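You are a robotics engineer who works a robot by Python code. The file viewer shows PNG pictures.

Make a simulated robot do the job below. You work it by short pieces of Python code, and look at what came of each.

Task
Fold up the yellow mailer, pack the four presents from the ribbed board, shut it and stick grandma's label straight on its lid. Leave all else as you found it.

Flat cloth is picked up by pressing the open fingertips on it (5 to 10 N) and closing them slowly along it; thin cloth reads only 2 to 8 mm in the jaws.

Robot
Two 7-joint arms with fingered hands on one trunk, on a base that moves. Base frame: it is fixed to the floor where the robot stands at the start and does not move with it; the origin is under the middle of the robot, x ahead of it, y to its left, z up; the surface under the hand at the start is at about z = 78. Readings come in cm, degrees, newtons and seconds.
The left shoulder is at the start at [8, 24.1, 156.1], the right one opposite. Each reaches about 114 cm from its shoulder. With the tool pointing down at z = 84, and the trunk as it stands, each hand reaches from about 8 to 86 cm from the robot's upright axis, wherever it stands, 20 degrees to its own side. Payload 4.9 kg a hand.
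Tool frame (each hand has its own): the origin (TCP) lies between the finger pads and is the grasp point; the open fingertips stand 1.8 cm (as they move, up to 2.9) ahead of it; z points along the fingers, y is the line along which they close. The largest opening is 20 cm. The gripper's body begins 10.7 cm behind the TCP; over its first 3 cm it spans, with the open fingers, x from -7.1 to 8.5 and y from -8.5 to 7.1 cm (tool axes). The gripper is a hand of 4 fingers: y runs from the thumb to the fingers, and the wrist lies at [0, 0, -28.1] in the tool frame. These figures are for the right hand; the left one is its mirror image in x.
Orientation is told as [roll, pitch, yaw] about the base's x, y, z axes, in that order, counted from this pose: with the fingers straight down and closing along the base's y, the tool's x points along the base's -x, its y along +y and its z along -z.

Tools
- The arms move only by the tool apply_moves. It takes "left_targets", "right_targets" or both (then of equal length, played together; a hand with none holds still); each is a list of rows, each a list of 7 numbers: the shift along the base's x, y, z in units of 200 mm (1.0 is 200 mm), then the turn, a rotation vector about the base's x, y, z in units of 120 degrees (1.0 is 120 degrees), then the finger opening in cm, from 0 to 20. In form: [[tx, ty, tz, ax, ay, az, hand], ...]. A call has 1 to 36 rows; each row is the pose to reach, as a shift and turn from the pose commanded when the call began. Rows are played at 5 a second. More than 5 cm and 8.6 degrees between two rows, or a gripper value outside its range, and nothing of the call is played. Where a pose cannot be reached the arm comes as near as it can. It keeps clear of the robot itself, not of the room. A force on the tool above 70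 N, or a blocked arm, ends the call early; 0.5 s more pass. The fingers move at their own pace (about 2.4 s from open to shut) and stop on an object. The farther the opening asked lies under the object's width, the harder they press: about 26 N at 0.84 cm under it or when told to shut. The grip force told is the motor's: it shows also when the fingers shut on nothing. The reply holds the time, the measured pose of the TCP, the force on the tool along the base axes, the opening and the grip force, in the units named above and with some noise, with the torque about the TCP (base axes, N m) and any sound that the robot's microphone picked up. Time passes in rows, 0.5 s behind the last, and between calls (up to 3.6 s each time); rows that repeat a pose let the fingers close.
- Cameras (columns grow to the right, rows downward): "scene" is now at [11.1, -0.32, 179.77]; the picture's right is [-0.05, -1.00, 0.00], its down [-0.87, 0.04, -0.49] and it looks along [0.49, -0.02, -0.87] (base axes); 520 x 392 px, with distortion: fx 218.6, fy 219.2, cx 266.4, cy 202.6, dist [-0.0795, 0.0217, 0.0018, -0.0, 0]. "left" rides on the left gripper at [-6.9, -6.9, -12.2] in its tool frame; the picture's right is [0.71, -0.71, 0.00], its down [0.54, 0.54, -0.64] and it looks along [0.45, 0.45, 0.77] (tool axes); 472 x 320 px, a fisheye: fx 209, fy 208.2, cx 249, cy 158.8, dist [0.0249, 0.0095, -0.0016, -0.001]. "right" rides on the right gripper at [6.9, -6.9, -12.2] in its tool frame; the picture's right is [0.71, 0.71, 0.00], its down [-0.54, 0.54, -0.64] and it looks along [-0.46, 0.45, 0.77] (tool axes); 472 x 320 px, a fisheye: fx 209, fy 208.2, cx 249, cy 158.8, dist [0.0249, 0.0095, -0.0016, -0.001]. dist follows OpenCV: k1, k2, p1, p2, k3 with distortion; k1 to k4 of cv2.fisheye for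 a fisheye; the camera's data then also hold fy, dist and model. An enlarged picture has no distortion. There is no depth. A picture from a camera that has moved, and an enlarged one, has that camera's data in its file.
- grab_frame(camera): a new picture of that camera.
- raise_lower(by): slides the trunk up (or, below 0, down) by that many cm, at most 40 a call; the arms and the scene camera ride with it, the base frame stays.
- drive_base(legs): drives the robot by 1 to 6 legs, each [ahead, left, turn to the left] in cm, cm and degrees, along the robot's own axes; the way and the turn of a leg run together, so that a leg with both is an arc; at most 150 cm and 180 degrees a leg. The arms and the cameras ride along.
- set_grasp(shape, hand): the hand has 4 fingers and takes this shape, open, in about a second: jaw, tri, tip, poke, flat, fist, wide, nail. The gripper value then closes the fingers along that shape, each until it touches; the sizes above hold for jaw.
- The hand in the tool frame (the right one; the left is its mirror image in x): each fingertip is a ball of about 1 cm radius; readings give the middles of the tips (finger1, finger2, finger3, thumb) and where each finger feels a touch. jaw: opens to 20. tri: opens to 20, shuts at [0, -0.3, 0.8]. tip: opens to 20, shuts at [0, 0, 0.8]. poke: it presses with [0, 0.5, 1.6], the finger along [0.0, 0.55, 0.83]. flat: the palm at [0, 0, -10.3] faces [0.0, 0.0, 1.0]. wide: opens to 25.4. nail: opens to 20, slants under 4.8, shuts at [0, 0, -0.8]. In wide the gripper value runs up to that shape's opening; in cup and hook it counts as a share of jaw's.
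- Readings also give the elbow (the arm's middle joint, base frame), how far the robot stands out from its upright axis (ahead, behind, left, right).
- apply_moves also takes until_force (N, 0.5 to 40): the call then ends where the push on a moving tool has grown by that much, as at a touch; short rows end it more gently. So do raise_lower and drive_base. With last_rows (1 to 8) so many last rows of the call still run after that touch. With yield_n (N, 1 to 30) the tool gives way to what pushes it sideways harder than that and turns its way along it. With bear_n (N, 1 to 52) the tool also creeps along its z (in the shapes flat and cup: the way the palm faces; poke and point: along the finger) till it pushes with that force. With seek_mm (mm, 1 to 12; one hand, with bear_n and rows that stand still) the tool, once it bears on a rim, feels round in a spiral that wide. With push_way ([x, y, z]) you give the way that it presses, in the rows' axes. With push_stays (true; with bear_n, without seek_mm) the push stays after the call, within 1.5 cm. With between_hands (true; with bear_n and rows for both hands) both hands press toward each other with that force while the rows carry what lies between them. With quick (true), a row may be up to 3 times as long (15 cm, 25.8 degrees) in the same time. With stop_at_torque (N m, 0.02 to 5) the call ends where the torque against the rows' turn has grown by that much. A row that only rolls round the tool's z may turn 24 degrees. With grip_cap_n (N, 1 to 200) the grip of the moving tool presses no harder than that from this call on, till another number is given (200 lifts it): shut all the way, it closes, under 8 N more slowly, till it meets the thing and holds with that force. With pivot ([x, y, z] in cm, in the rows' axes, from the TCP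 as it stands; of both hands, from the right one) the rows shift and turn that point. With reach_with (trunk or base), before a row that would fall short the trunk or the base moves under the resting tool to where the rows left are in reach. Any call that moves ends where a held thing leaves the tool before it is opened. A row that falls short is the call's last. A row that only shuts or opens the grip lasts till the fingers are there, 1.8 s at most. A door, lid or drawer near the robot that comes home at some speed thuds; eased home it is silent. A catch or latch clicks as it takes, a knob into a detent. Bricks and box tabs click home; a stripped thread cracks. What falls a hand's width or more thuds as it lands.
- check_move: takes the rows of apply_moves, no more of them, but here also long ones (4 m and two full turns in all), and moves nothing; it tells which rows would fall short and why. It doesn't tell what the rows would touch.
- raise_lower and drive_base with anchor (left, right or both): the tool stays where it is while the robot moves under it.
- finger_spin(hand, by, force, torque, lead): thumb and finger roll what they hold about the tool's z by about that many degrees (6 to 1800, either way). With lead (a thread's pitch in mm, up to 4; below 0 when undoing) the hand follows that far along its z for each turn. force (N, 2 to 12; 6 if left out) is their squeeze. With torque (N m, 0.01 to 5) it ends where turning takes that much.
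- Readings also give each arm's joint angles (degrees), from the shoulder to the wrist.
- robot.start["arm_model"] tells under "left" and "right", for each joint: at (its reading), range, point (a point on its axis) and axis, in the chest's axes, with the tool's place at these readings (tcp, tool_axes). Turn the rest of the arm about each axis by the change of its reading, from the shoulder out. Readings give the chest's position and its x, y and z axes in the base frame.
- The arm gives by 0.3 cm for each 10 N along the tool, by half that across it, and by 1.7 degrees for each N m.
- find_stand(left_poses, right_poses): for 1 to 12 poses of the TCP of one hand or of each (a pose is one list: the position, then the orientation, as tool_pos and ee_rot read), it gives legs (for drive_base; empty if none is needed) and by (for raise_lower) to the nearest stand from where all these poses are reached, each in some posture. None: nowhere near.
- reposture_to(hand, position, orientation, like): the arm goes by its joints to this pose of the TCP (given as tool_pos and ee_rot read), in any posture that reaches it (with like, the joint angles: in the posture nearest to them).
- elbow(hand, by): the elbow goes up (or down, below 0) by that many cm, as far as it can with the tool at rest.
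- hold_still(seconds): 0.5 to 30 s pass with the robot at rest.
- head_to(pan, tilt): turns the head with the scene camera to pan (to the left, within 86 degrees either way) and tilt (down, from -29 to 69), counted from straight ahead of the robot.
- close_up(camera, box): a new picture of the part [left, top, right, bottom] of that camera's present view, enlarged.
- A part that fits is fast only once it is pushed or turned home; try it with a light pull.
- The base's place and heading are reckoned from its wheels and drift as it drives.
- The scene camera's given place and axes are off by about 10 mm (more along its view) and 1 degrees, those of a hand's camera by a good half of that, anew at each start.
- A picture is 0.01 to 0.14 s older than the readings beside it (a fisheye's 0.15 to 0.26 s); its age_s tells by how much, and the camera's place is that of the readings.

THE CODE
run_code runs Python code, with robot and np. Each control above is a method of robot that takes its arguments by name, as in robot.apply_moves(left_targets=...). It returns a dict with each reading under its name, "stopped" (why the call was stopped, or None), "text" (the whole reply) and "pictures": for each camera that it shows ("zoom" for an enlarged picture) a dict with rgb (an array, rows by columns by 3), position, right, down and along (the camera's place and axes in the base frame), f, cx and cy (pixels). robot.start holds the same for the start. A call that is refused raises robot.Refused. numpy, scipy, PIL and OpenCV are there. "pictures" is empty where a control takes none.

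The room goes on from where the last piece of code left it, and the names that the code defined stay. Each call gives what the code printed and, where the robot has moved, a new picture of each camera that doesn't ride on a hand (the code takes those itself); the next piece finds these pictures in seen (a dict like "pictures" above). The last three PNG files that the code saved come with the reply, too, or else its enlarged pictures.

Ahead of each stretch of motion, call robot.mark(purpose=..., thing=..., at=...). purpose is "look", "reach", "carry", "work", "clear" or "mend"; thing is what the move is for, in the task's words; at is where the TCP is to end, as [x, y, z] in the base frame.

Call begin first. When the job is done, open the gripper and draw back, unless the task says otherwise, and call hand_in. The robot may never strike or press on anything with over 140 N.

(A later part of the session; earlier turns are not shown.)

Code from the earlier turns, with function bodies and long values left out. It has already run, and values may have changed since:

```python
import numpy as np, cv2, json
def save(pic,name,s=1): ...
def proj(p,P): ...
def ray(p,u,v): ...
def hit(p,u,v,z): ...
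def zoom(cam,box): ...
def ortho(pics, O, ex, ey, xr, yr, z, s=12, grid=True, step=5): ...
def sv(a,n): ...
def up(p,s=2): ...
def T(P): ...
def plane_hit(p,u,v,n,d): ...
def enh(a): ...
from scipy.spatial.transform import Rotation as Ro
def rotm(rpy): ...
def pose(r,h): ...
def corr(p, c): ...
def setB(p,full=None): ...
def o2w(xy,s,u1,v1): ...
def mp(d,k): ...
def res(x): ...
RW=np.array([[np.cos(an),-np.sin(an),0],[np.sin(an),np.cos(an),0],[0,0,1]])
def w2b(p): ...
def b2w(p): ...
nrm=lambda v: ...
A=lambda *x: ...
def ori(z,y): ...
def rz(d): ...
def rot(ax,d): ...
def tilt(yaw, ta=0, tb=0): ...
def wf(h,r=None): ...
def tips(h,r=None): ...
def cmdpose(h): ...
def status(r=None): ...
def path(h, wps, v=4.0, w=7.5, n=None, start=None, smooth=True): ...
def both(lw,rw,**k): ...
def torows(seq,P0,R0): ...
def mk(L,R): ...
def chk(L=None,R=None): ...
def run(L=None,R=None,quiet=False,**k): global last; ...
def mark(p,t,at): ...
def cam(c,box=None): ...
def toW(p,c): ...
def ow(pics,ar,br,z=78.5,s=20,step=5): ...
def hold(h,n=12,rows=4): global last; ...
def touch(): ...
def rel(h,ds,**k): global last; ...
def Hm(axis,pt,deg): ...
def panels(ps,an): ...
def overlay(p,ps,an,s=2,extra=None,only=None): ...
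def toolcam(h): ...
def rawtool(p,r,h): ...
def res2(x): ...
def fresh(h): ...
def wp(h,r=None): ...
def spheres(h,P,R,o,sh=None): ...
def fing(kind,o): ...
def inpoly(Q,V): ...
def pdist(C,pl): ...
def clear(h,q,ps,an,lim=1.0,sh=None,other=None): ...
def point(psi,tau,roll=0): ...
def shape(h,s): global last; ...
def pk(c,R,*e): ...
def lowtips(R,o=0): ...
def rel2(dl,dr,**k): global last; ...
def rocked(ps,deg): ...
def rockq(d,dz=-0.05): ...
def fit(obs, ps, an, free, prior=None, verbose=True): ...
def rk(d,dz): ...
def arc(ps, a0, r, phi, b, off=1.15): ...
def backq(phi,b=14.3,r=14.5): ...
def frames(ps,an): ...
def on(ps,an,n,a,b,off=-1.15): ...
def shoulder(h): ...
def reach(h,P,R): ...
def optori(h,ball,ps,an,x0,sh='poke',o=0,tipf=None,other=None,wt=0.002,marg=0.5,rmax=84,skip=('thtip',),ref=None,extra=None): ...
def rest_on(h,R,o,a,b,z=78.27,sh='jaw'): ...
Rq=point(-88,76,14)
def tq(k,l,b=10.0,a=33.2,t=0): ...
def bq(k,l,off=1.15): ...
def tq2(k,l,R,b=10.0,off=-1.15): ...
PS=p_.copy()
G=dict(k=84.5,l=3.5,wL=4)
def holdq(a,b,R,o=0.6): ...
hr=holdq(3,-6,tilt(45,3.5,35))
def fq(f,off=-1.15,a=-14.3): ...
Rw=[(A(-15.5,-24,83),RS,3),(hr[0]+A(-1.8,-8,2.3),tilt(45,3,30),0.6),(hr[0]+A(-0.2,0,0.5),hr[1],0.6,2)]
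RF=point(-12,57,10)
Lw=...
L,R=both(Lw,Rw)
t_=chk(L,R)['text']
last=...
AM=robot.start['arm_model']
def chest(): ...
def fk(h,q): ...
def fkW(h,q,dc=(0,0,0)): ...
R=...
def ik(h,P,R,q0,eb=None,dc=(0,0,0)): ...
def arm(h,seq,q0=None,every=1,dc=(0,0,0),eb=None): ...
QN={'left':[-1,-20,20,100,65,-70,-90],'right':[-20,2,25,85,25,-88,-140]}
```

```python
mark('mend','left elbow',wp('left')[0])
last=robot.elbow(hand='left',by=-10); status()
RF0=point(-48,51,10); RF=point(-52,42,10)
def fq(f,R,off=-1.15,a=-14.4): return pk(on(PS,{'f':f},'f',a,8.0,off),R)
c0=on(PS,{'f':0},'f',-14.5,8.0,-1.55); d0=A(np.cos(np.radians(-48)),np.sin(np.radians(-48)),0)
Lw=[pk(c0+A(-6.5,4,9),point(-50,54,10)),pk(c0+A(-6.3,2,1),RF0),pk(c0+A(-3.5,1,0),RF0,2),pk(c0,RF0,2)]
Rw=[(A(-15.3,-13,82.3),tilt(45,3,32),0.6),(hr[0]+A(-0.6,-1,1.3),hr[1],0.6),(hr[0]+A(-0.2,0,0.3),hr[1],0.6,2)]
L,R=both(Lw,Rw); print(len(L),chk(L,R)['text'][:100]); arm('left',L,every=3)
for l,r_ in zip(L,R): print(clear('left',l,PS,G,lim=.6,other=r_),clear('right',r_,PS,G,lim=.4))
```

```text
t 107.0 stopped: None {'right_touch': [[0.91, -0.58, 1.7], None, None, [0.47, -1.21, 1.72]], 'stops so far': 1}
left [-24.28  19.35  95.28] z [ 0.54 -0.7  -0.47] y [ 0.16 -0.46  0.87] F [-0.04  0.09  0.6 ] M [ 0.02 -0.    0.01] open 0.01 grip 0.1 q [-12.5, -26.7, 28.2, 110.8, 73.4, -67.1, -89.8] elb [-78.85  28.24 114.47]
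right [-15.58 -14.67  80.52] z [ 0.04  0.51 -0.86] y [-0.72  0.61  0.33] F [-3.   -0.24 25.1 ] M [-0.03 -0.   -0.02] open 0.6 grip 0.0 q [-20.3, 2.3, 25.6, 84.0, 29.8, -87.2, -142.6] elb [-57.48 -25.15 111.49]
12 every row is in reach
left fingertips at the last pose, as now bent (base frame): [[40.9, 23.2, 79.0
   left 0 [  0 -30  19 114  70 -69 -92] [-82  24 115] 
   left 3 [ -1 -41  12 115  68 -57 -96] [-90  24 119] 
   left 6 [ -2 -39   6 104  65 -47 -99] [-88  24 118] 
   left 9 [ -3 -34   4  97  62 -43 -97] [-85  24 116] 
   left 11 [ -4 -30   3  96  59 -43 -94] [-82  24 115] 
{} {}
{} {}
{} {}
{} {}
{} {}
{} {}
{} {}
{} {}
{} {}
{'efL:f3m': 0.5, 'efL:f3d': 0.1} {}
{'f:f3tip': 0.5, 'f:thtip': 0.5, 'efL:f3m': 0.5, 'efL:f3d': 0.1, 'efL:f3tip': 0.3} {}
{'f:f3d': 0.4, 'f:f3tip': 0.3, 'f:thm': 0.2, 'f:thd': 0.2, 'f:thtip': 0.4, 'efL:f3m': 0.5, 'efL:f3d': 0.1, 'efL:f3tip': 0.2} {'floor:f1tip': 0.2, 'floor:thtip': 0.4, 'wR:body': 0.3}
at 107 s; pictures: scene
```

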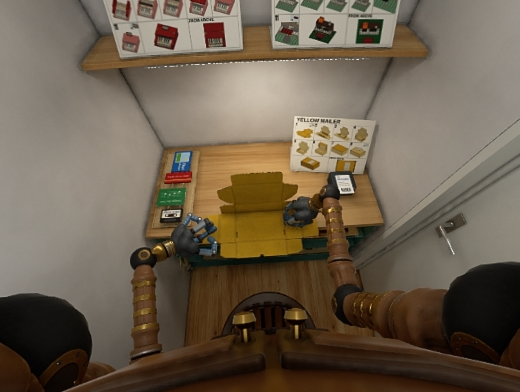

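```python
def runc(L=None,R=None,n=6,**k):
    N=max(len(L or []),len(R or []))
    for i in range(0,N,n):
        run(L[i:i+n] if L else None,R[i:i+n] if R else None,quiet=True,**k)
        eb=[b2w(last[h+'_elbow'])[1] for h in('left','right')]
        if last['stopped'] or eb[0]>38 or eb[1]<-45: print('HALT',i,eb); status(); return False
    status(); return True
mark('reach','yellow mailer front wall',L[-1][0])
if runc(L,R,n=6):
    last=robot.apply_moves(right_targets=[[0,0,0,0,0,0,0.6]]*6,bear_n=26,push_way=[0,0,-1]); status()
sc=cam('scene',[185,150,330,285]); sv(overlay(sc,PS,G,2.2),'a.png'); sv(overlay(cam('left'),PS,G,2.4),'b.png')
```

```text
t 110.9 stopped: None {"left joints allow a turn about the tool's z of": [260.0, -60.0], "right joints allow a turn about the tool's z of": [310.0, -30.0], 'stops so far': 1}
left [-31.57   8.41  76.96] z [ 0.52 -0.58 -0.63] y [ 0.29 -0.58  0.76] F [-0.53  0.63  0.5 ] M [-0.04 -0.01  0.01] open 0.01 grip 0.0 q [-5.4, -30.7, 4.5, 96.2, 60.3, -42.5, -93.9] elb [-82.29  24.75 115.48]
right [-13.79  -6.38  80.74] z [ 0.06  0.58 -0.82] y [-0.72  0.59  0.37] F [0.18 0.31 0.2 ] M [-0.03  0.01 -0.02] open 0.59 grip 0.0 q [-23.6, 4.1, 21.6, 80.9, 33.9, -81.2, -137.4] elb [-56.05 -24.06 111.65]
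t 112.6 stopped: None {'left_mean force': [-0.01, -0.12, 0.08], 'right_mean force': [-0.63, -2.54, 19.2], 'right_touch': [[1.34, -0.03, 1.27], None, None, [0.47, -0.8, 1.62]], "right joints allow a turn about the tool's z of": [310.0, -30.0], 'stops so far': 1}
left [-31.7    8.38  76.88] z [ 0.52 -0.58 -0.63] y [ 0.29 -0.58  0.76] F [0.37 0.85 0.4 ] M [-0.02  0.01  0.02] open 0.01 grip 0.0 q [-5.4, -30.5, 4.5, 96.1, 60.3, -42.4, -93.9] elb [-82.23  24.66 115.4 ]
right [-13.5   -6.48  80.31] z [ 0.07  0.58 -0.81] y [-0.72  0.6   0.36] F [-0.87 -2.76 27.4 ] M [-0.09  0.02 -0.05] open 0.61 grip 0.1 q [-23.2, 4.7, 21.6, 79.4, 34.1, -80.2, -138.5] elb [-55.54 -23.92 111.83]
at 113 s; pictures: scene, a.png, b.png
```

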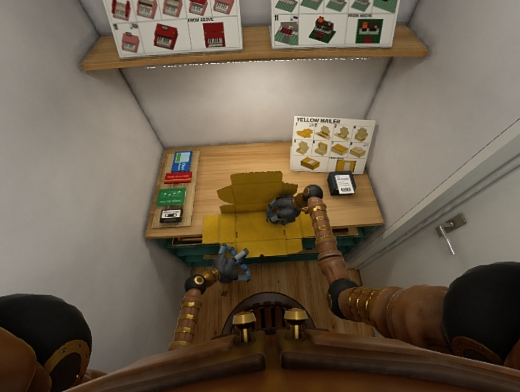

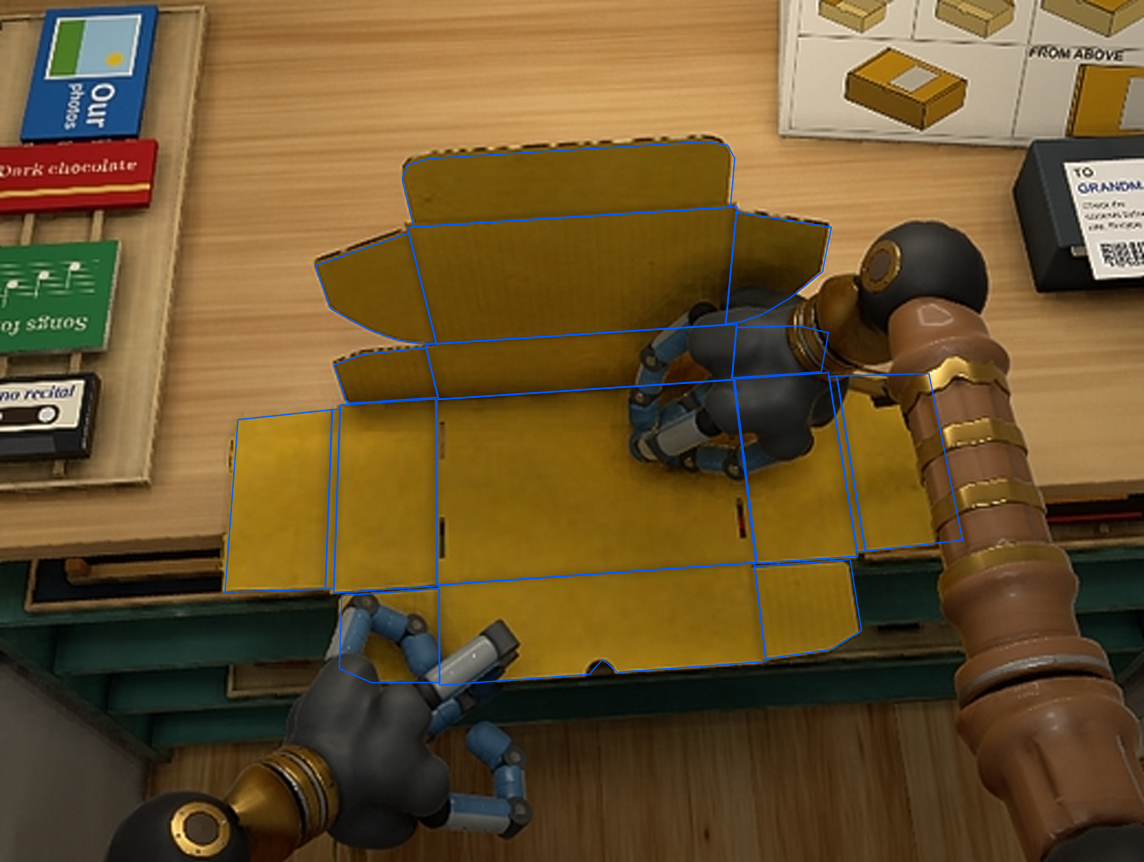

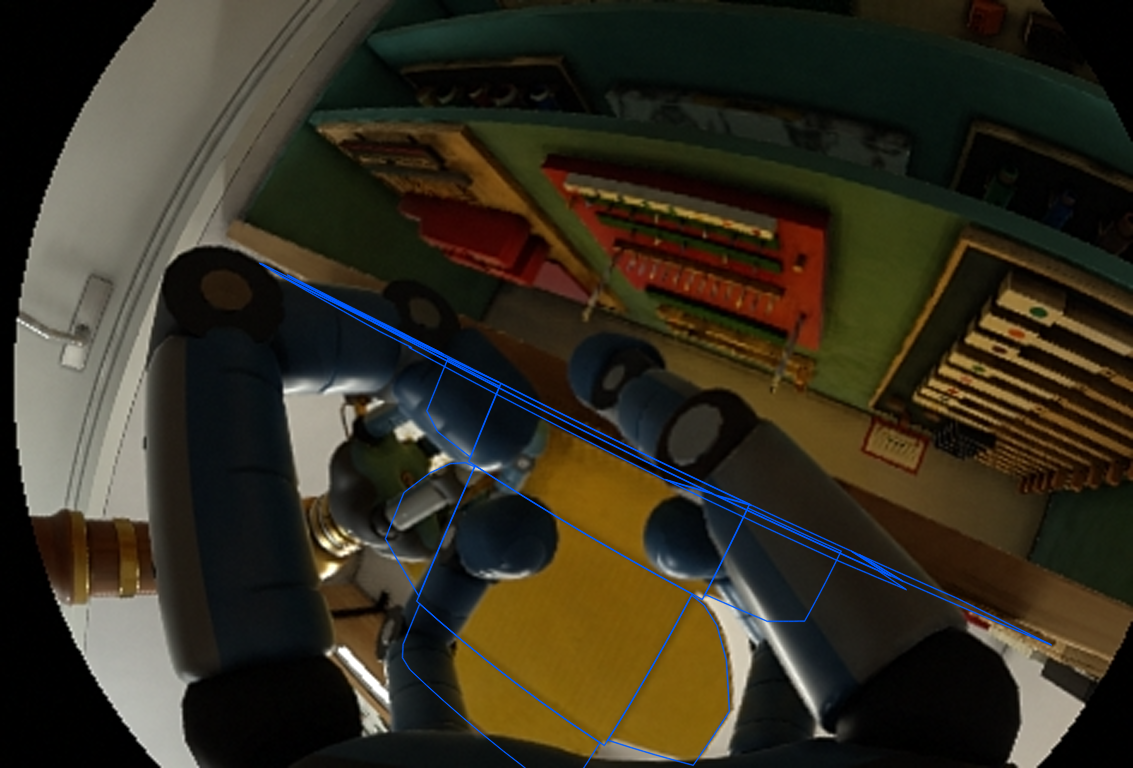

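```python
mark('work','yellow mailer front wall',fq(135,RF)[0])
L=path('left',[fq(4,RF0),fq(22,point(-50,46,10)),fq(45,RF),fq(68,RF),fq(90,RF),fq(112,RF),fq(135,RF)],v=1.3)
run(L=L+[L[-1]]*2); touch()
sc=cam('scene',[200,180,320,280]); lc=cam('left'); G['f']=134
sv(overlay(sc,PS,G,2.2),'a.png'); sv(overlay(lc,PS,G,2.4),'b.png'); rc=cam('right'); sv(overlay(rc,PS,G,2.4),'c.png')
```

```text
t 116.1 stopped: None {'left_mean force': [-3.62, 1.66, 1.88], 'left_touch': [None, None, None, [0.59, 0.2, 1.85]], 'right_mean force': [-2.66, 0.25, 30.86], 'right_touch': [[1.13, -0.62, 1.44], None, None, [0.54, -1.12, 1.69]], "left joints allow a turn about the tool's z of": [110.0, -100.0], 'stops so far': 1}
left [-21.68   8.33  84.38] z [ 0.41 -0.53 -0.74] y [ 0.31 -0.68  0.66] F [-3.23 -0.69  2.7 ] M [-0.02  0.   -0.06] open 0.01 grip 0.0 q [-4.4, -19.3, 3.7, 105.1, 37.3, -61.9, -71.4] elb [-74.03  24.06 112.63]
right [-13.55  -6.38  80.48] z [ 0.07  0.58 -0.81] y [-0.72  0.59  0.36] F [-3.18 -1.   31.3 ] M [ 0.01 -0.05 -0.04] open 0.52 grip 0.0 q [-23.3, 4.6, 21.6, 79.5, 34.2, -80.2, -138.5] elb [-55.89 -24.01 111.91]
[('left_touch', [None, None, None, [0.59, 0.2, 1.85]]), ('right_touch', [[1.13, -0.62, 1.44], None, None, [0.54, -1.12, 1.69]])]
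at 116 s; pictures: scene, a.png, b.png, c.png
```

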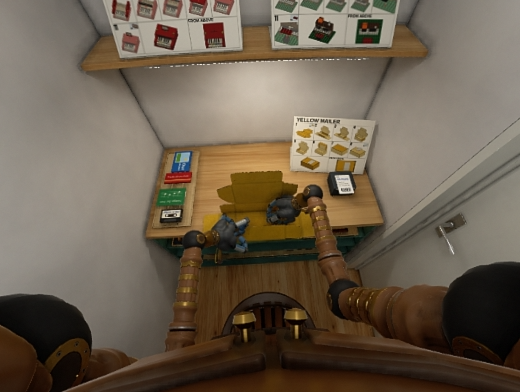

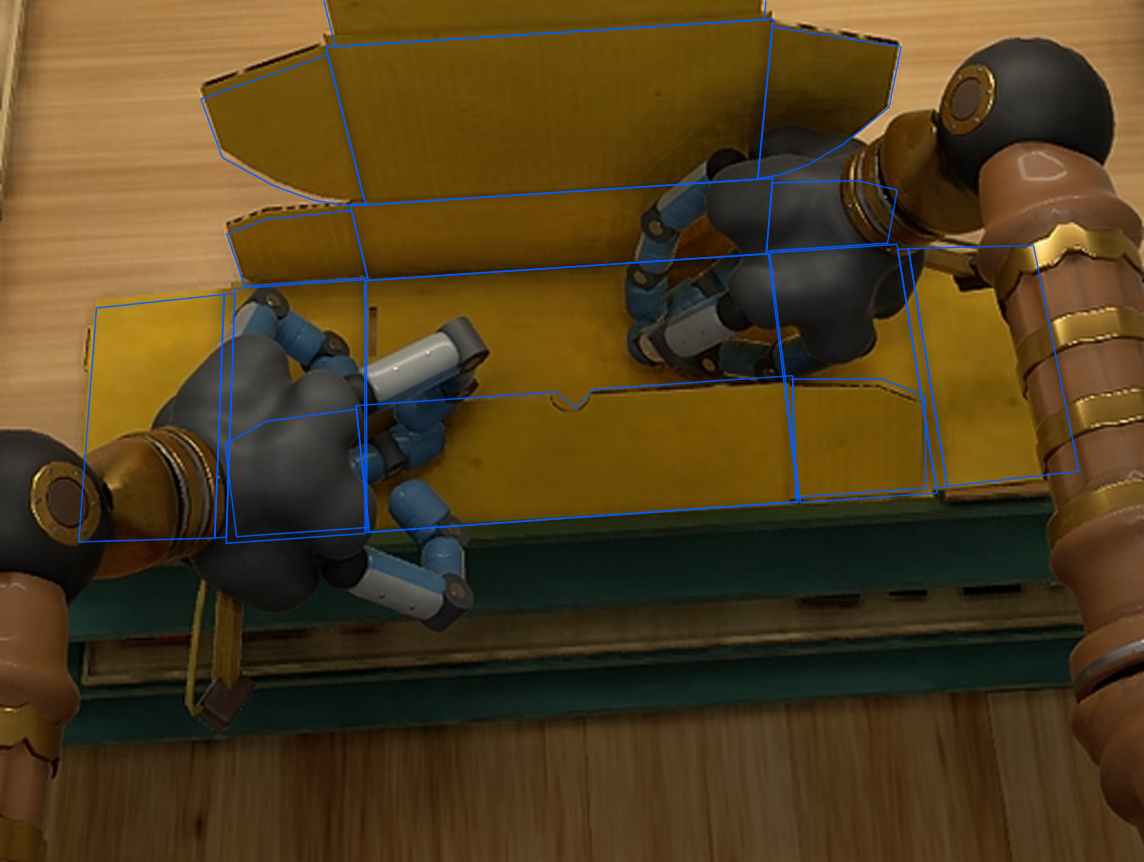

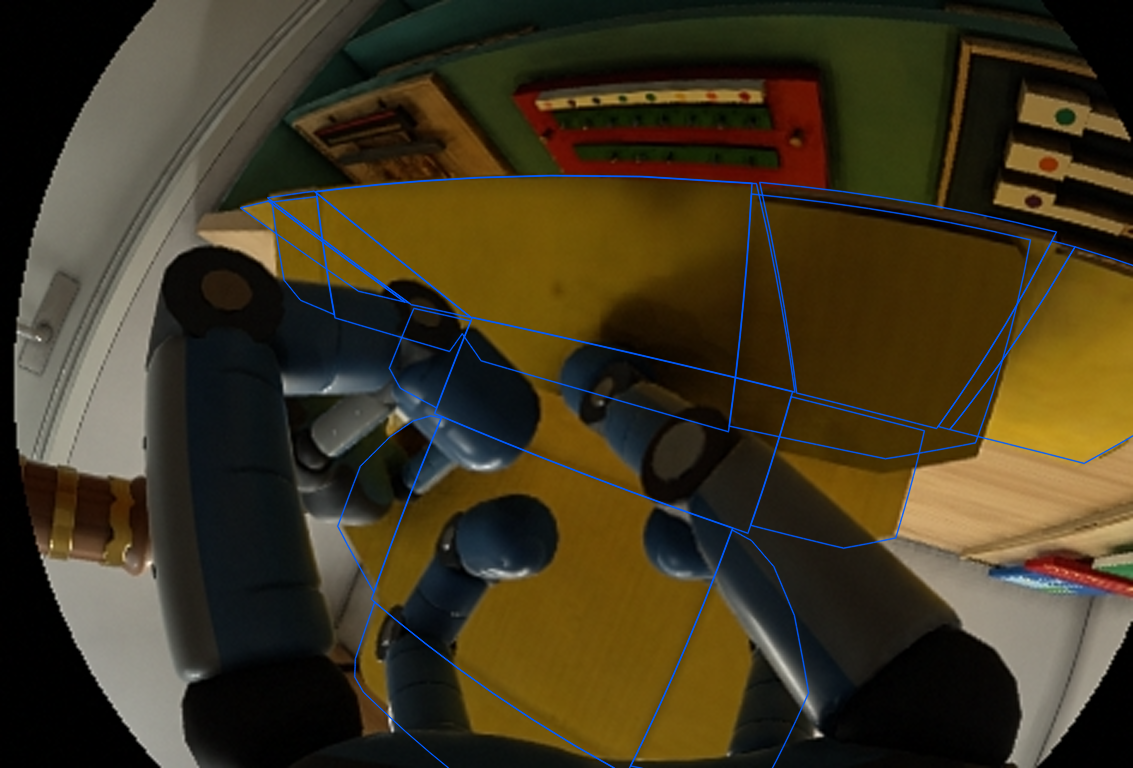

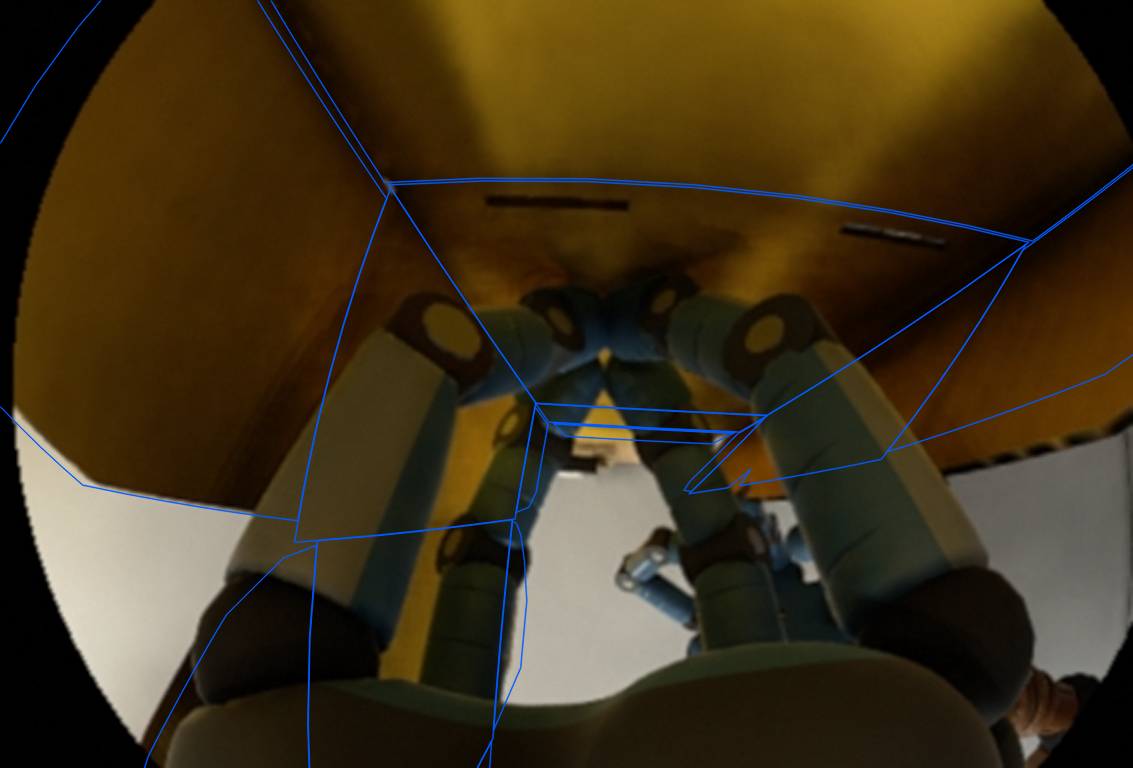

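```python
L=[fq(138,RF),fq(139.5,RF),fq(139.5,RF),fq(139.5,RF)]
L+=path('left',[fq(115,RF),fq(95,RF),fq(76,RF)],v=1.6,start=L[-1])
print([{k:v for k,v in clear('left',l,PS,{**G,'f':88},lim=.3).items()} for l in L[-2:]])
run(L=L); touch()
sc=cam('scene',[200,180,320,280]); lc=cam('left'); G['f']=87
sv(overlay(sc,PS,G,2.2),'a.png'); sv(overlay(lc,PS,G,2.4),'b.png'); rc=cam('right'); sv(overlay(rc,PS,G,2.4),'c.png')
```

```text
[{'f:thtip': 0.1}, {}]
t 119.2 stopped: None {'right_touch': [[1.07, -0.52, 1.63], None, None, [0.52, -1.07, 1.71]], "left joints allow a turn about the tool's z of": [210.0, -50.0], 'stops so far': 1}
left [-27.5    8.38  84.19] z [ 0.41 -0.53 -0.75] y [ 0.32 -0.68  0.66] F [-0.14 -0.62  0.3 ] M [ 0.01 -0.05  0.02] open 0.01 grip 0.1 q [-4.7, -26.9, 3.4, 109.8, 38.3, -59.2, -72.8] elb [-79.41  24.18 114.58]
right [-13.52  -6.4   80.47] z [ 0.06  0.58 -0.81] y [-0.72  0.59  0.37] F [-2.65 -1.41 30.7 ] M [-0.01  0.04 -0.01] open 0.53 grip 0.2 q [-23.2, 4.6, 21.6, 79.5, 34.2, -80.3, -138.5] elb [-55.97 -23.95 111.89]
[('right_touch', [[1.07, -0.52, 1.63], None, None, [0.52, -1.07, 1.71]])]
at 119 s; pictures: scene, a.png, b.png, c.png
```

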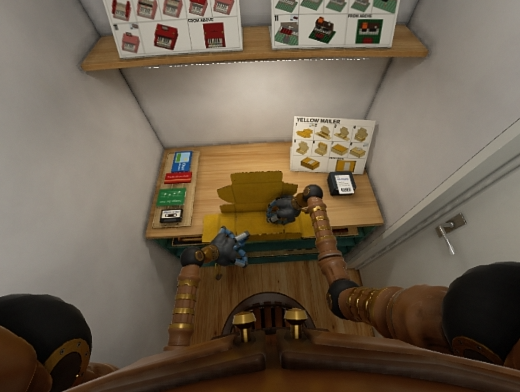

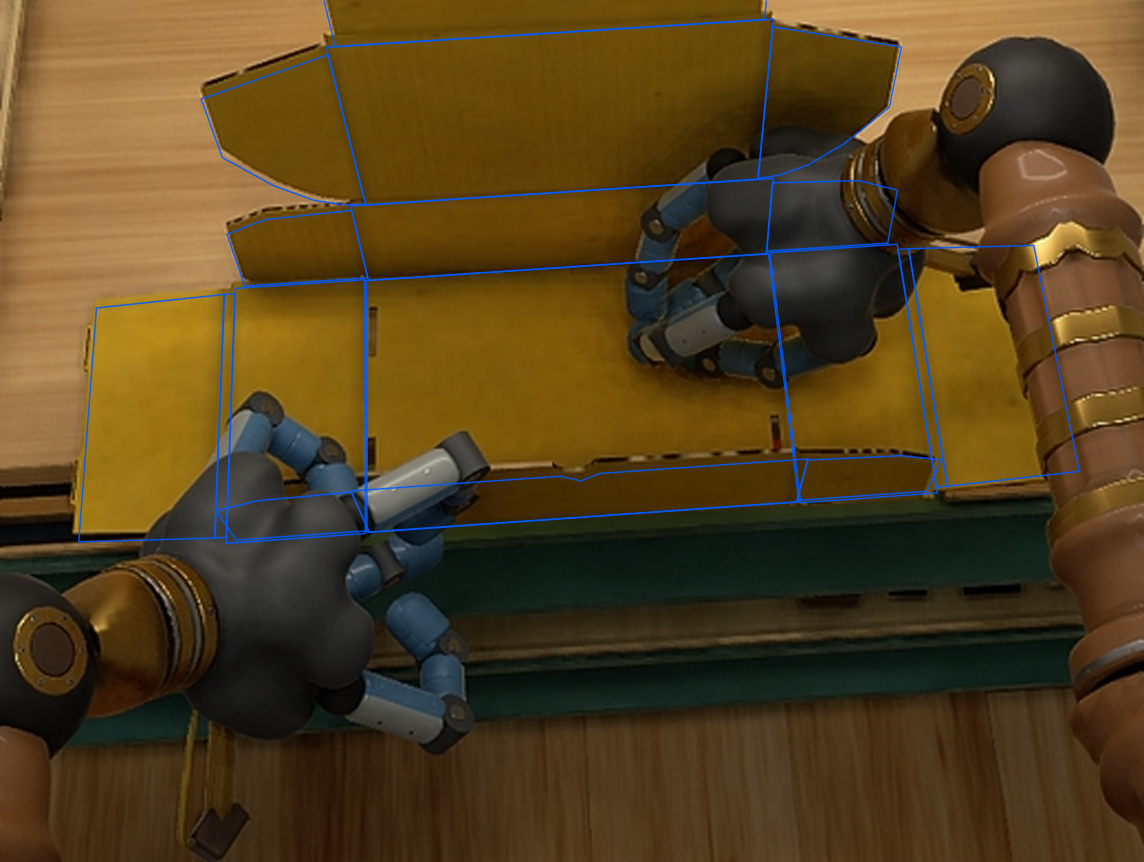

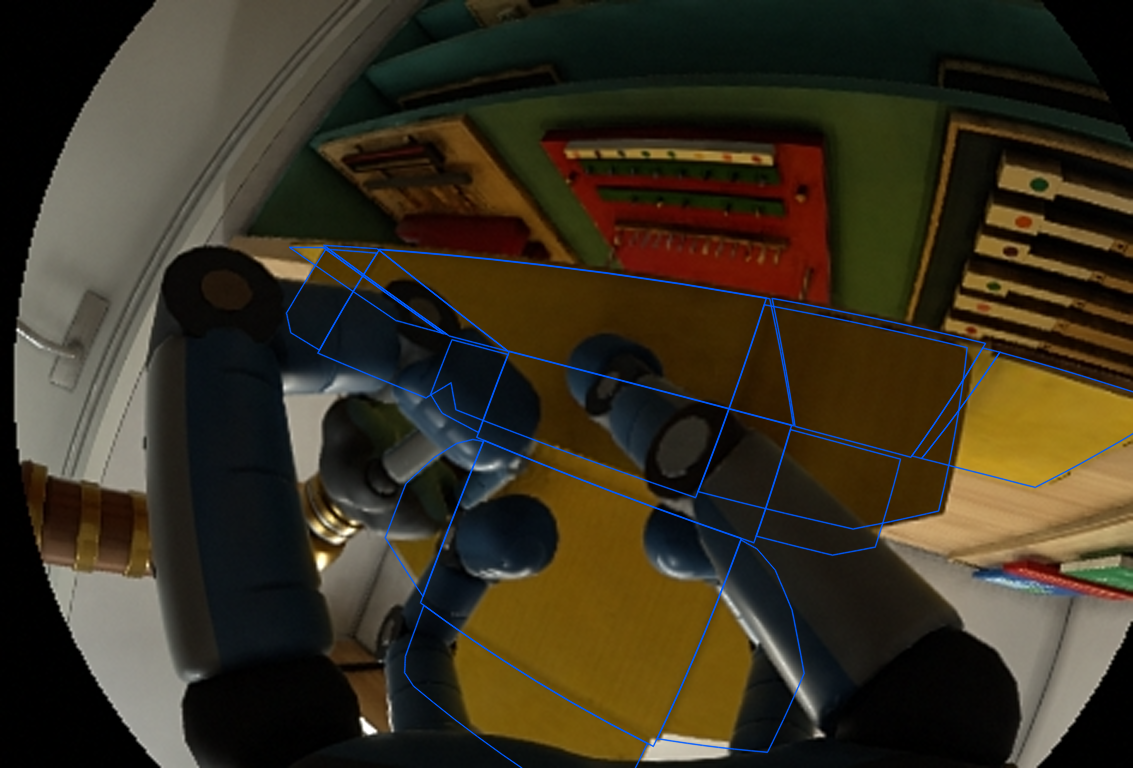

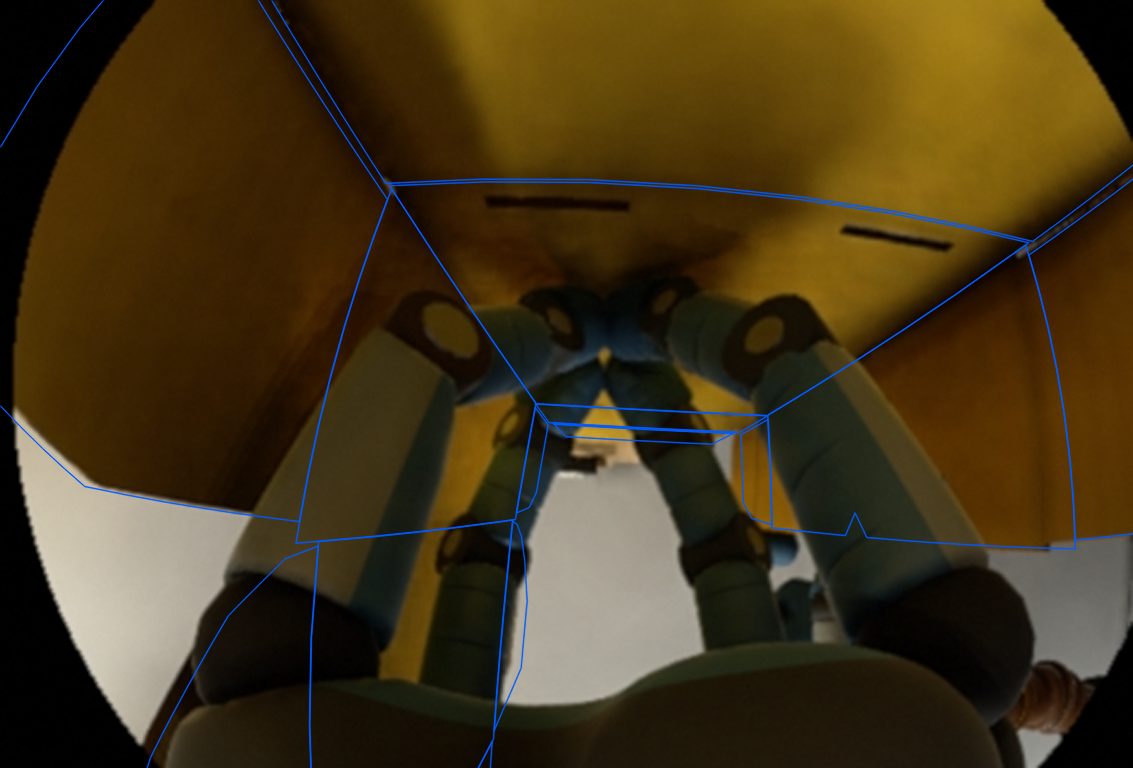

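```python
p_,g_=fit([(sc,2.2,[('f',(1,2),(700,456)),('f',(4,5),(520,466)),('efR',3,(932,457)),('iL',1,(73,533)),('iL',2,(93,305)),('ekL',3,(228,226)),('wL',5,(203,86)),('wR',5,(897,43)),('floor',(0,1),(600,513))]),
 (lc,2.4,[('efL',3,(941,508)),('efL',2,(852,526))]),(rc,2.4,[('f',1,(1045,549))])],PS,G,['a','b','yaw','f','k','l','efL','efR'],prior=dict(efL=2,efR=2,l=2))
PS=p_.copy(); G.update(f=g_['f'],k=g_['k'],l=g_['l'])
def boxd(C,lo,hi): return np.linalg.norm(np.maximum(np.maximum(np.array(lo)-C,C-np.array(hi)),0),axis=1)
def room(C): return np.min([boxd(C,(-15,34,70),(37.5,57,79.8)),boxd(C,(-13,36.5,70),(37.5,57,82.6)),boxd(C,(-2,-55,70),(13,-39,88)),57-C[:,1],C[:,1]+64],0)
hr=(*wp('right'),0.6)
def plan(h,steps,x0,ref=None,other=None,ps=None,show=True,**k):
    x=A(*x0); W=[]; q=QN[h]; ps=PS if ps is None else ps
    for an,c in steps:
        x,fv=optori(h,c,ps,an,x,other=other,ref=x if ref is None else ref,extra=room,**k); W.append(pk(c,point(*x)))
        q,el,er=ik(h,*W[-1][:2],q)
        if show: print(c,x,round(fv,2),{a:v for a,v in clear(h,W[-1],ps,an,lim=.3,other=other).items() if not a.endswith('thtip')},np.round(q).astype(int),'MISS' if er>.3 else '')
    return W
ear=[(0,6.0),(30,6.0),(60,5.6),(90,5.0),(112,5.4),(132,6.3)]
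st=[]
for e,d in ear: an={**G,'efL':e}; st.append((an,on(PS,an,'efL',-13.6,12.17+d)))
Wf=plan('left',st,(-52,42,8),ref=(-55,42,5),other=hr,wt=0.003,marg=.45)
st=[]
for e,d in ear: an={**G,'efL':88,'ekL':e}; st.append((an,on(PS,an,'ekL',13.6,12.17+d)))
Wk=plan('left',st,(-95,58,0),other=hr,wt=0.002,marg=.45)
```

```text
{'a': (-16.43, 0.1), 'b': (-0.34, 0.1), 'yaw': (-0.36, 0.2), 'f': (91.65, 1.2), 'k': (82.78, 1.2), 'l': (4.08, 1.7), 'efL': (-0.56, 1.9), 'efR': (-0.75, 1.2)} rms cm 0.11
[-25.31  17.89  83.88] [-55.03  42.13   5.1 ] 0.0 {} [ -2 -21  16 105  47 -72 -82] 
[-22.15  17.64  83.79] [-55.03  42.13   5.1 ] 0.0 {} [ -2 -18  16 102  45 -72 -81] 
[-19.9   15.65  83.72] [-55.03  42.13   5.1 ] 0.0 {} [ -4 -15  14 101  44 -71 -79] 
[-19.19  13.    83.7 ] [-56.89  42.82   6.74] 0.02 {} [ -5 -14  13 100  44 -70 -80] 
[-18.77  10.89  83.69] [-72.65  46.21  17.72] 1.51 {} [  -9   -7   18   92   49  -81 -106] 
[-18.77   8.49  83.69] [-60.08  33.56 -16.59] 1.88 {'efL:thd': 0.2} [-11 -12   9 102  31 -73 -45] 
[-6.47 17.77 83.66] [-91.98  57.46  -4.39] 0.06 {'ekL:thd': 0.0} [  -4   36   63   39    8 -101 -129] 
[-9.6  17.56 84.06] [-92.2   57.76  -4.05] 0.0 {} [  -3   26   44   49   28 -104 -122] 
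[-11.87  15.6   84.34] [-92.2   57.76  -4.05] 0.0 {} [  -2   19   32   58   40 -103 -115] 
[-12.61  12.96  84.43] [-92.2   57.76  -4.05] 0.0 {} [   0   15   24   61   46 -101 -111] 
[-13.05  10.86  84.49] [-92.2   57.76  -4.05] 0.0 {} [   2   13   17   63   50  -98 -108] 
[-13.08   8.45  84.49] [-80.57  59.03  -8.46] 0.32 {} [  7   5   7  72  58 -87 -94]
at 119 s; pictures: none, as the robot has not moved
```

```python
st=[]
for e,d in ear: an={**G,'efL':e}; st.append((an,on(PS,an,'efL',-13.9,12.17+d)))
Wf=plan('left',st,(-85,50,0),ref=(-88,50,0),other=hr,wt=0.003,marg=.45)
rel_=[pk(on(PS,{**G,'efL':e},'efL',-13.9,12.17+d),Wf[-2][1]) for e,d in[(105,5.6),(78,5.6)]]
for q in rel_: print(clear('left',q,PS,{**G,'efL':90},lim=.5,other=hr))
Ra=Wf[0][1]
app=[pk(A(-28,11,85),point(-62,44,6)),pk(on(PS,G,'efL',-13.9,17.8,-2.0),Ra)]
for q in path('left',app,v=2.5): print(clear('left',q,PS,G,lim=.5))
```

```text
[-25.3   17.89  84.18] [-87.89  50.09   0.04] 0.0 {'efL:thd': 0.1} [   0   -5   23   88   49 -102 -109] 
[-22.15  17.64  84.09] [-87.89  50.09   0.04] 0.0 {} [   1   -1   22   84   47 -101 -109] 
[-19.89  15.65  84.02] [-87.89  50.09   0.04] 0.0 {} [   0    1   21   82   47  -99 -107] 
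[-19.18  13.    84.  ] [-87.89  50.09   0.04] 0.0 {} [  20    1   -4   82   48  -96 -105] 
[-18.76  10.89  83.99] [-87.89  50.09   0.04] 0.0 {} [  42    1  -28   82   49  -94 -103] 
[-18.76   8.49  83.99] [-87.59  42.81 -16.37] 1.02 {} [-44  -2  50  88  44 -90 -78] 
{'efL:thd': -0.5, 'efL:thtip': -0.9}
{}
{}
{}
{}
{}
{}
at 119 s; pictures: none, as the robot has not moved
```

```python
Wf[4]=pk(st[4][1],point(-88,46,-8))
mark('work','yellow mailer front left ear',Wf[-1][0])
L=path('left',app+[w+(1.6,) for w in Wf],v=2.6); L+=[L[-1]]*2
back=[pk(on(PS,{**G,'efL':e},'efL',-13.9,12.17+d),R_) for e,d,R_ in[(105,5.8,Wf[4][1]),(72,5.8,Ra)]]
L+=path('left',back,v=2,start=L[-1]); print(len(L),chk(L)['text'][:40])
run(L=L); touch()
sc=cam('scene',[195,180,295,265]); lc=cam('left'); G['efL']=88
sv(overlay(sc,PS,G,2.2),'a.png'); sv(overlay(lc,PS,G,2.4),'b.png')
```

```text
20 every row is in reach
left fingertips at
t 123.6 stopped: None {'left_touch': [None, None, None, [0.6, -0.11, 1.93]], 'right_touch': [[1.46, -0.59, 1.87], None, None, [0.59, -1.59, 1.9]], "left joints allow a turn about the tool's z of": [60.0, -270.0], 'stops so far': 1}
left [-18.96  15.56  84.26] z [ 0.02 -0.76 -0.65] y [ 0.02 -0.65  0.76] F [-1.61 -0.12  1.3 ] M [-0.05 -0.01 -0.01] open 0.01 grip 0.1 q [-9.9, 1.2, 29.2, 82.2, 47.1, -98.2, -106.4] elb [-58.18  23.92 111.43]
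right [-13.    -6.68  80.63] z [ 0.08  0.58 -0.81] y [-0.72  0.6   0.35] F [ 6.62 -5.34 31.6 ] M [-0.18 -0.22  0.02] open 0.63 grip 0.1 q [-23.2, 4.5, 21.6, 80.0, 33.9, -80.0, -138.6] elb [-55.88 -23.71 112.1 ]
[('left_touch', [None, None, None, [0.6, -0.11, 1.93]]), ('right_touch', [[1.46, -0.59, 1.87], None, None, [0.59, -1.59, 1.9]])]
at 124 s; pictures: scene, a.png, b.png
```

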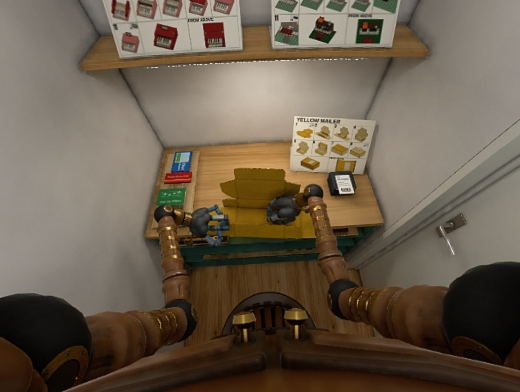

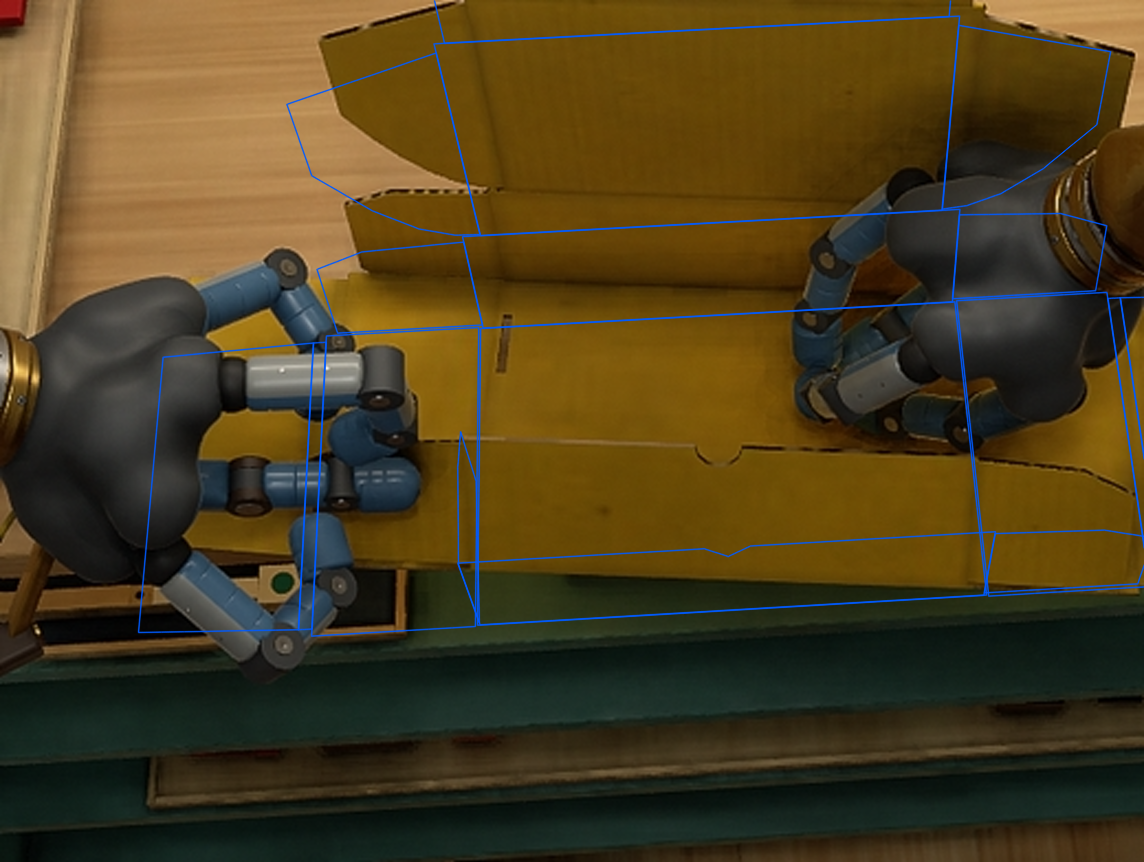

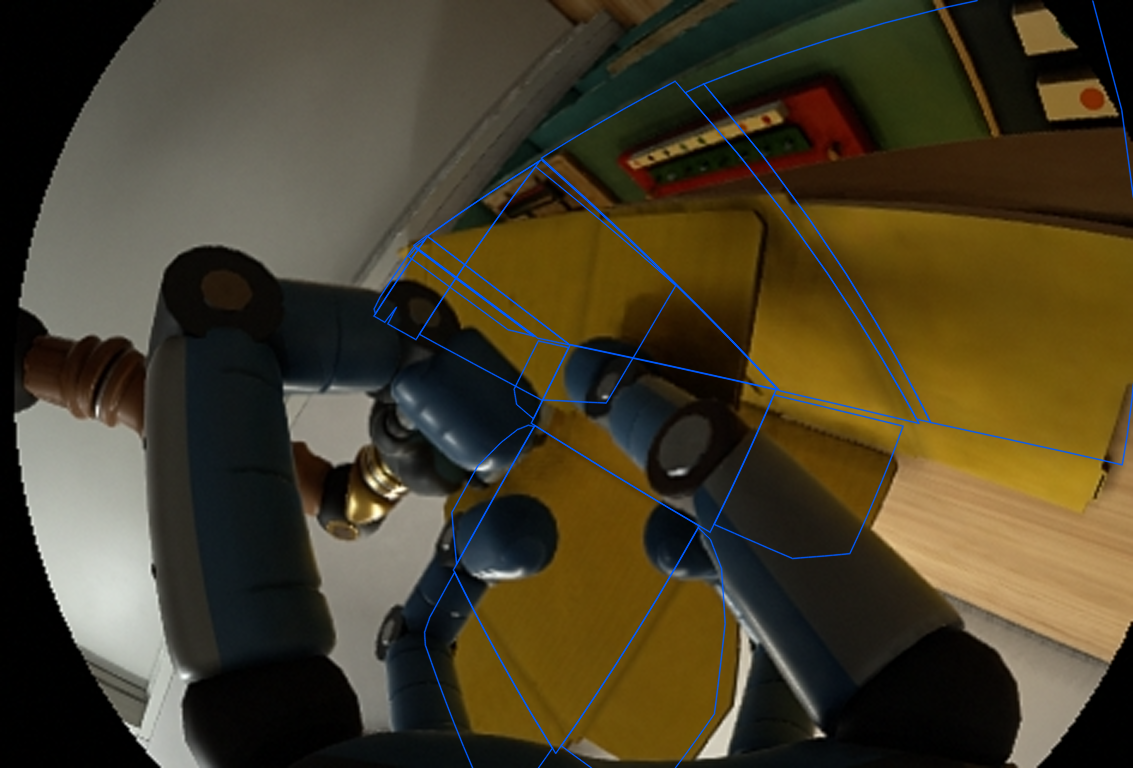

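```python
sw=cam('scene',[185,150,330,285])
p_,g_=fit([(sc,2.2,[('f',(1,2),(850,453)),('f',(4,5),(560,443)),('f',4,(696,446)),('f',2,(741,448)),('efR',3,(1135,494)),('iL',2,(190,277)),('oL',2,(337,278)),('ekL',3,(345,204)),('ekL',4,(362,268)),('wL',5,(319,40)),('wR',5,(1133,56)),('floor',(0,1),(750,578)),('floor',(2,3),(650,285))]),
 (lc,2.4,[('efL',4,(762,212)),('iL',2,(1085,511))])],A(-15.2,-0.6,78.25,-5),{**G,'f':125,'efL':3},['a','b','yaw','f','k','l','efL','efR'],prior=dict(efR=2,l=2))
sv(overlay(sw,p_,g_,2.2),'a.png'); sv(overlay(lc,p_,g_,2.4),'b.png')
print(clear('right',(*wp('right'),0.6),p_,g_,lim=.8),clear('left',(*wp('left'),0),p_,g_,lim=.8))
```

```text
{'a': (-14.77, 0.1), 'b': (-0.55, 0.1), 'yaw': (-6.16, 0.2), 'f': (120.05, 1.4), 'k': (82.76, 1.1), 'l': (4.59, 1.7), 'efL': (0.21, 2.1), 'efR': (-0.13, 1.5)} rms cm 0.14
{'floor:f1d': 0.3, 'floor:f1tip': 0.1, 'floor:thd': 0.5, 'floor:thtip': 0.3, 'k:thp': 0.7, 'k:thm': 0.6, 'ekR:thp': 0.7, 'ekR:thm': 0.7, 'wR:body': -0.1, 'table:f1tip': 0.4} {'efL:thm': 0.7, 'efL:thd': 0.2, 'efL:thtip': 0.1}
at 124 s; pictures: a.png, b.png
```

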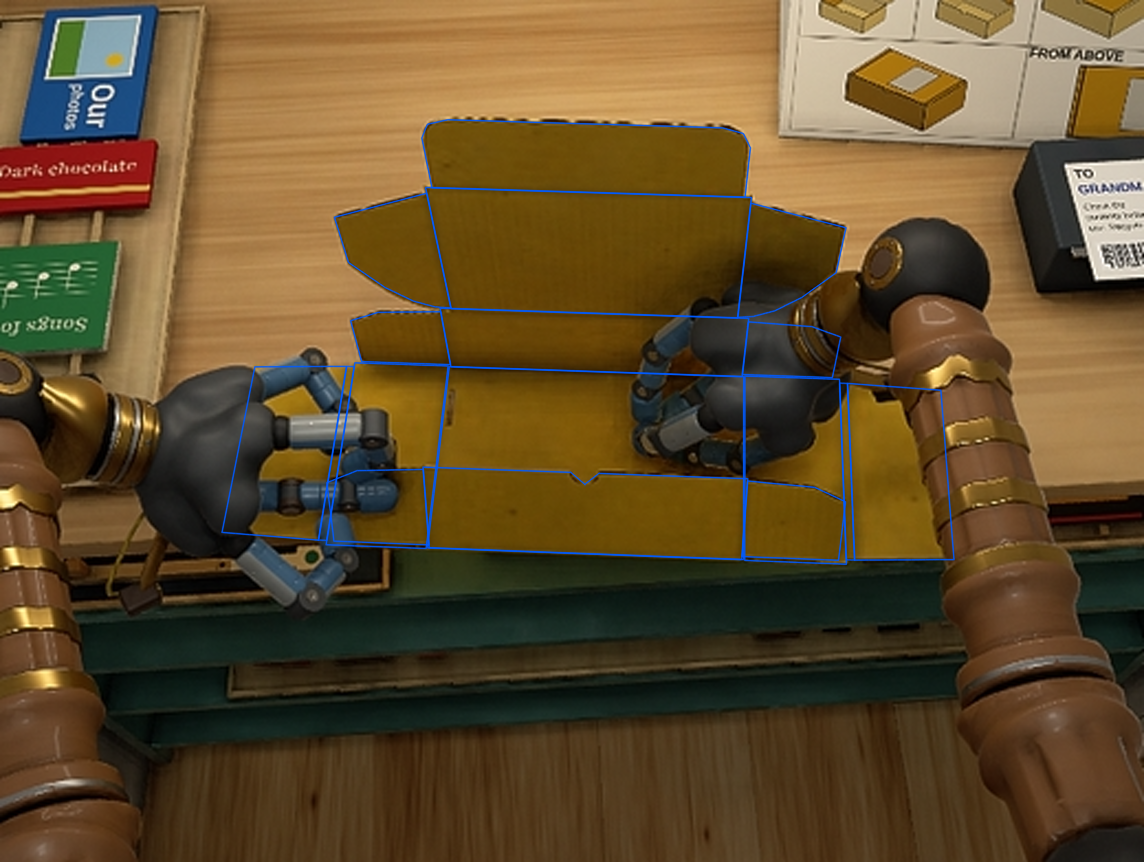

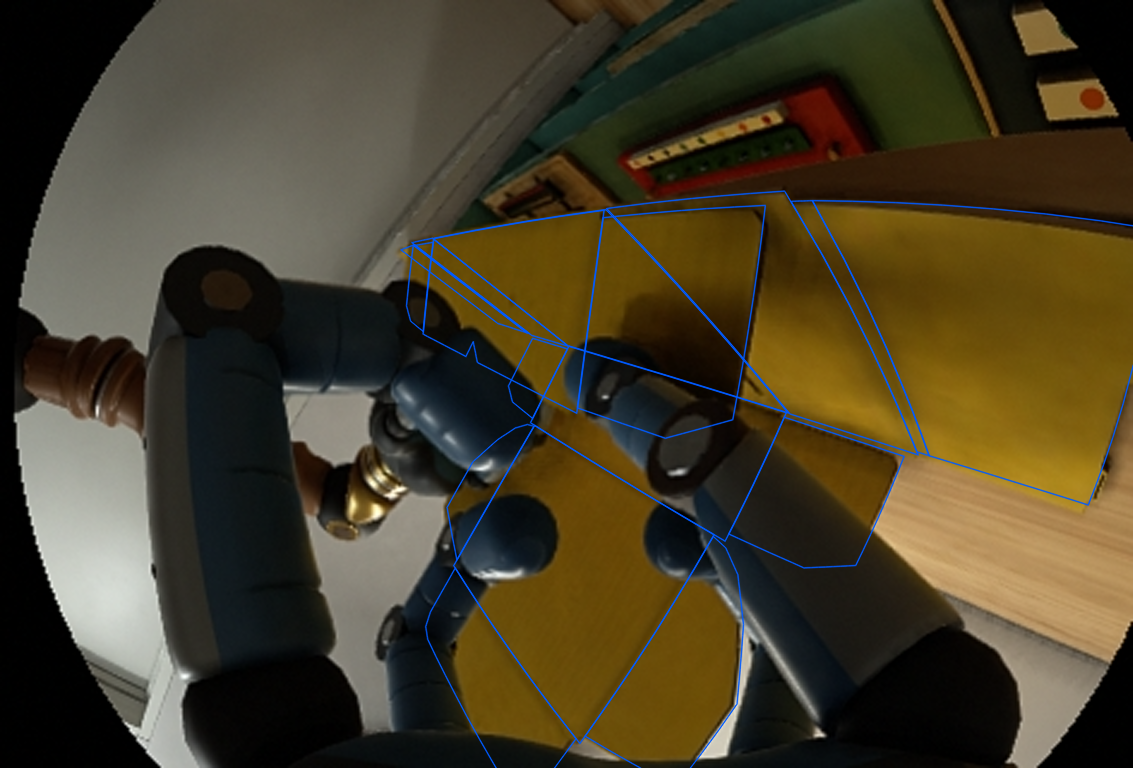

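```python
PS=p_.copy(); G.update(efL=0,f=91,k=g_['k'],l=g_['l'])
Rl=point(-96,62,0)
back=[pk(on(PS,{'f':f},'efL',-14.0,b),R_) for f,b,R_ in[(100,17.5,point(-91,54,0)),(80,18.4,Rl)]]
L=path('left',back,v=1.8)
for l in L: print(clear('left',l,PS,G,lim=.3))
mark('mend','yellow mailer front left ear',L[-1][0]); run(L=L); touch()
sc=cam('scene',[195,180,295,265]); lc=cam('left')
sv(overlay(sc,PS,G,2.2),'a.png'); sv(overlay(lc,PS,G,2.4),'b.png')
```

```text
{'efL:thm': -0.3, 'efL:thd': -0.2, 'efL:thtip': 0.1}
{'efL:thm': -0.1, 'efL:thd': -1.0, 'efL:thtip': -0.8}
{'efL:thd': -0.2, 'efL:thtip': -0.3}
{}
t 125.0 stopped: None {'right_touch': [[1.39, -0.46, 1.72], None, None, [0.49, -1.31, 1.91]], "left joints allow a turn about the tool's z of": [50.0, -290.0], 'stops so far': 1}
left [-22.71  20.02  83.95] z [-0.09 -0.88 -0.47] y [-0.05 -0.47  0.88] F [ 0.    0.45 -0.3 ] M [0.02 0.02 0.03] open 0.01 grip 0.2 q [-1.0, 8.0, 34.2, 67.6, 44.8, -112.8, -123.9] elb [-53.26  24.74 112.26]
right [-13.07  -6.71  80.67] z [ 0.08  0.58 -0.81] y [-0.72  0.6   0.35] F [ 6.02 -6.85 30.8 ] M [-0.21 -0.23 -0.01] open 0.56 grip 0.0 q [-23.2, 4.5, 21.6, 80.0, 33.9, -80.0, -138.5] elb [-55.88 -23.71 112.1 ]
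[('right_touch', [[1.39, -0.46, 1.72], None, None, [0.49, -1.31, 1.91]])]
at 125 s; pictures: scene, a.png, b.png
```

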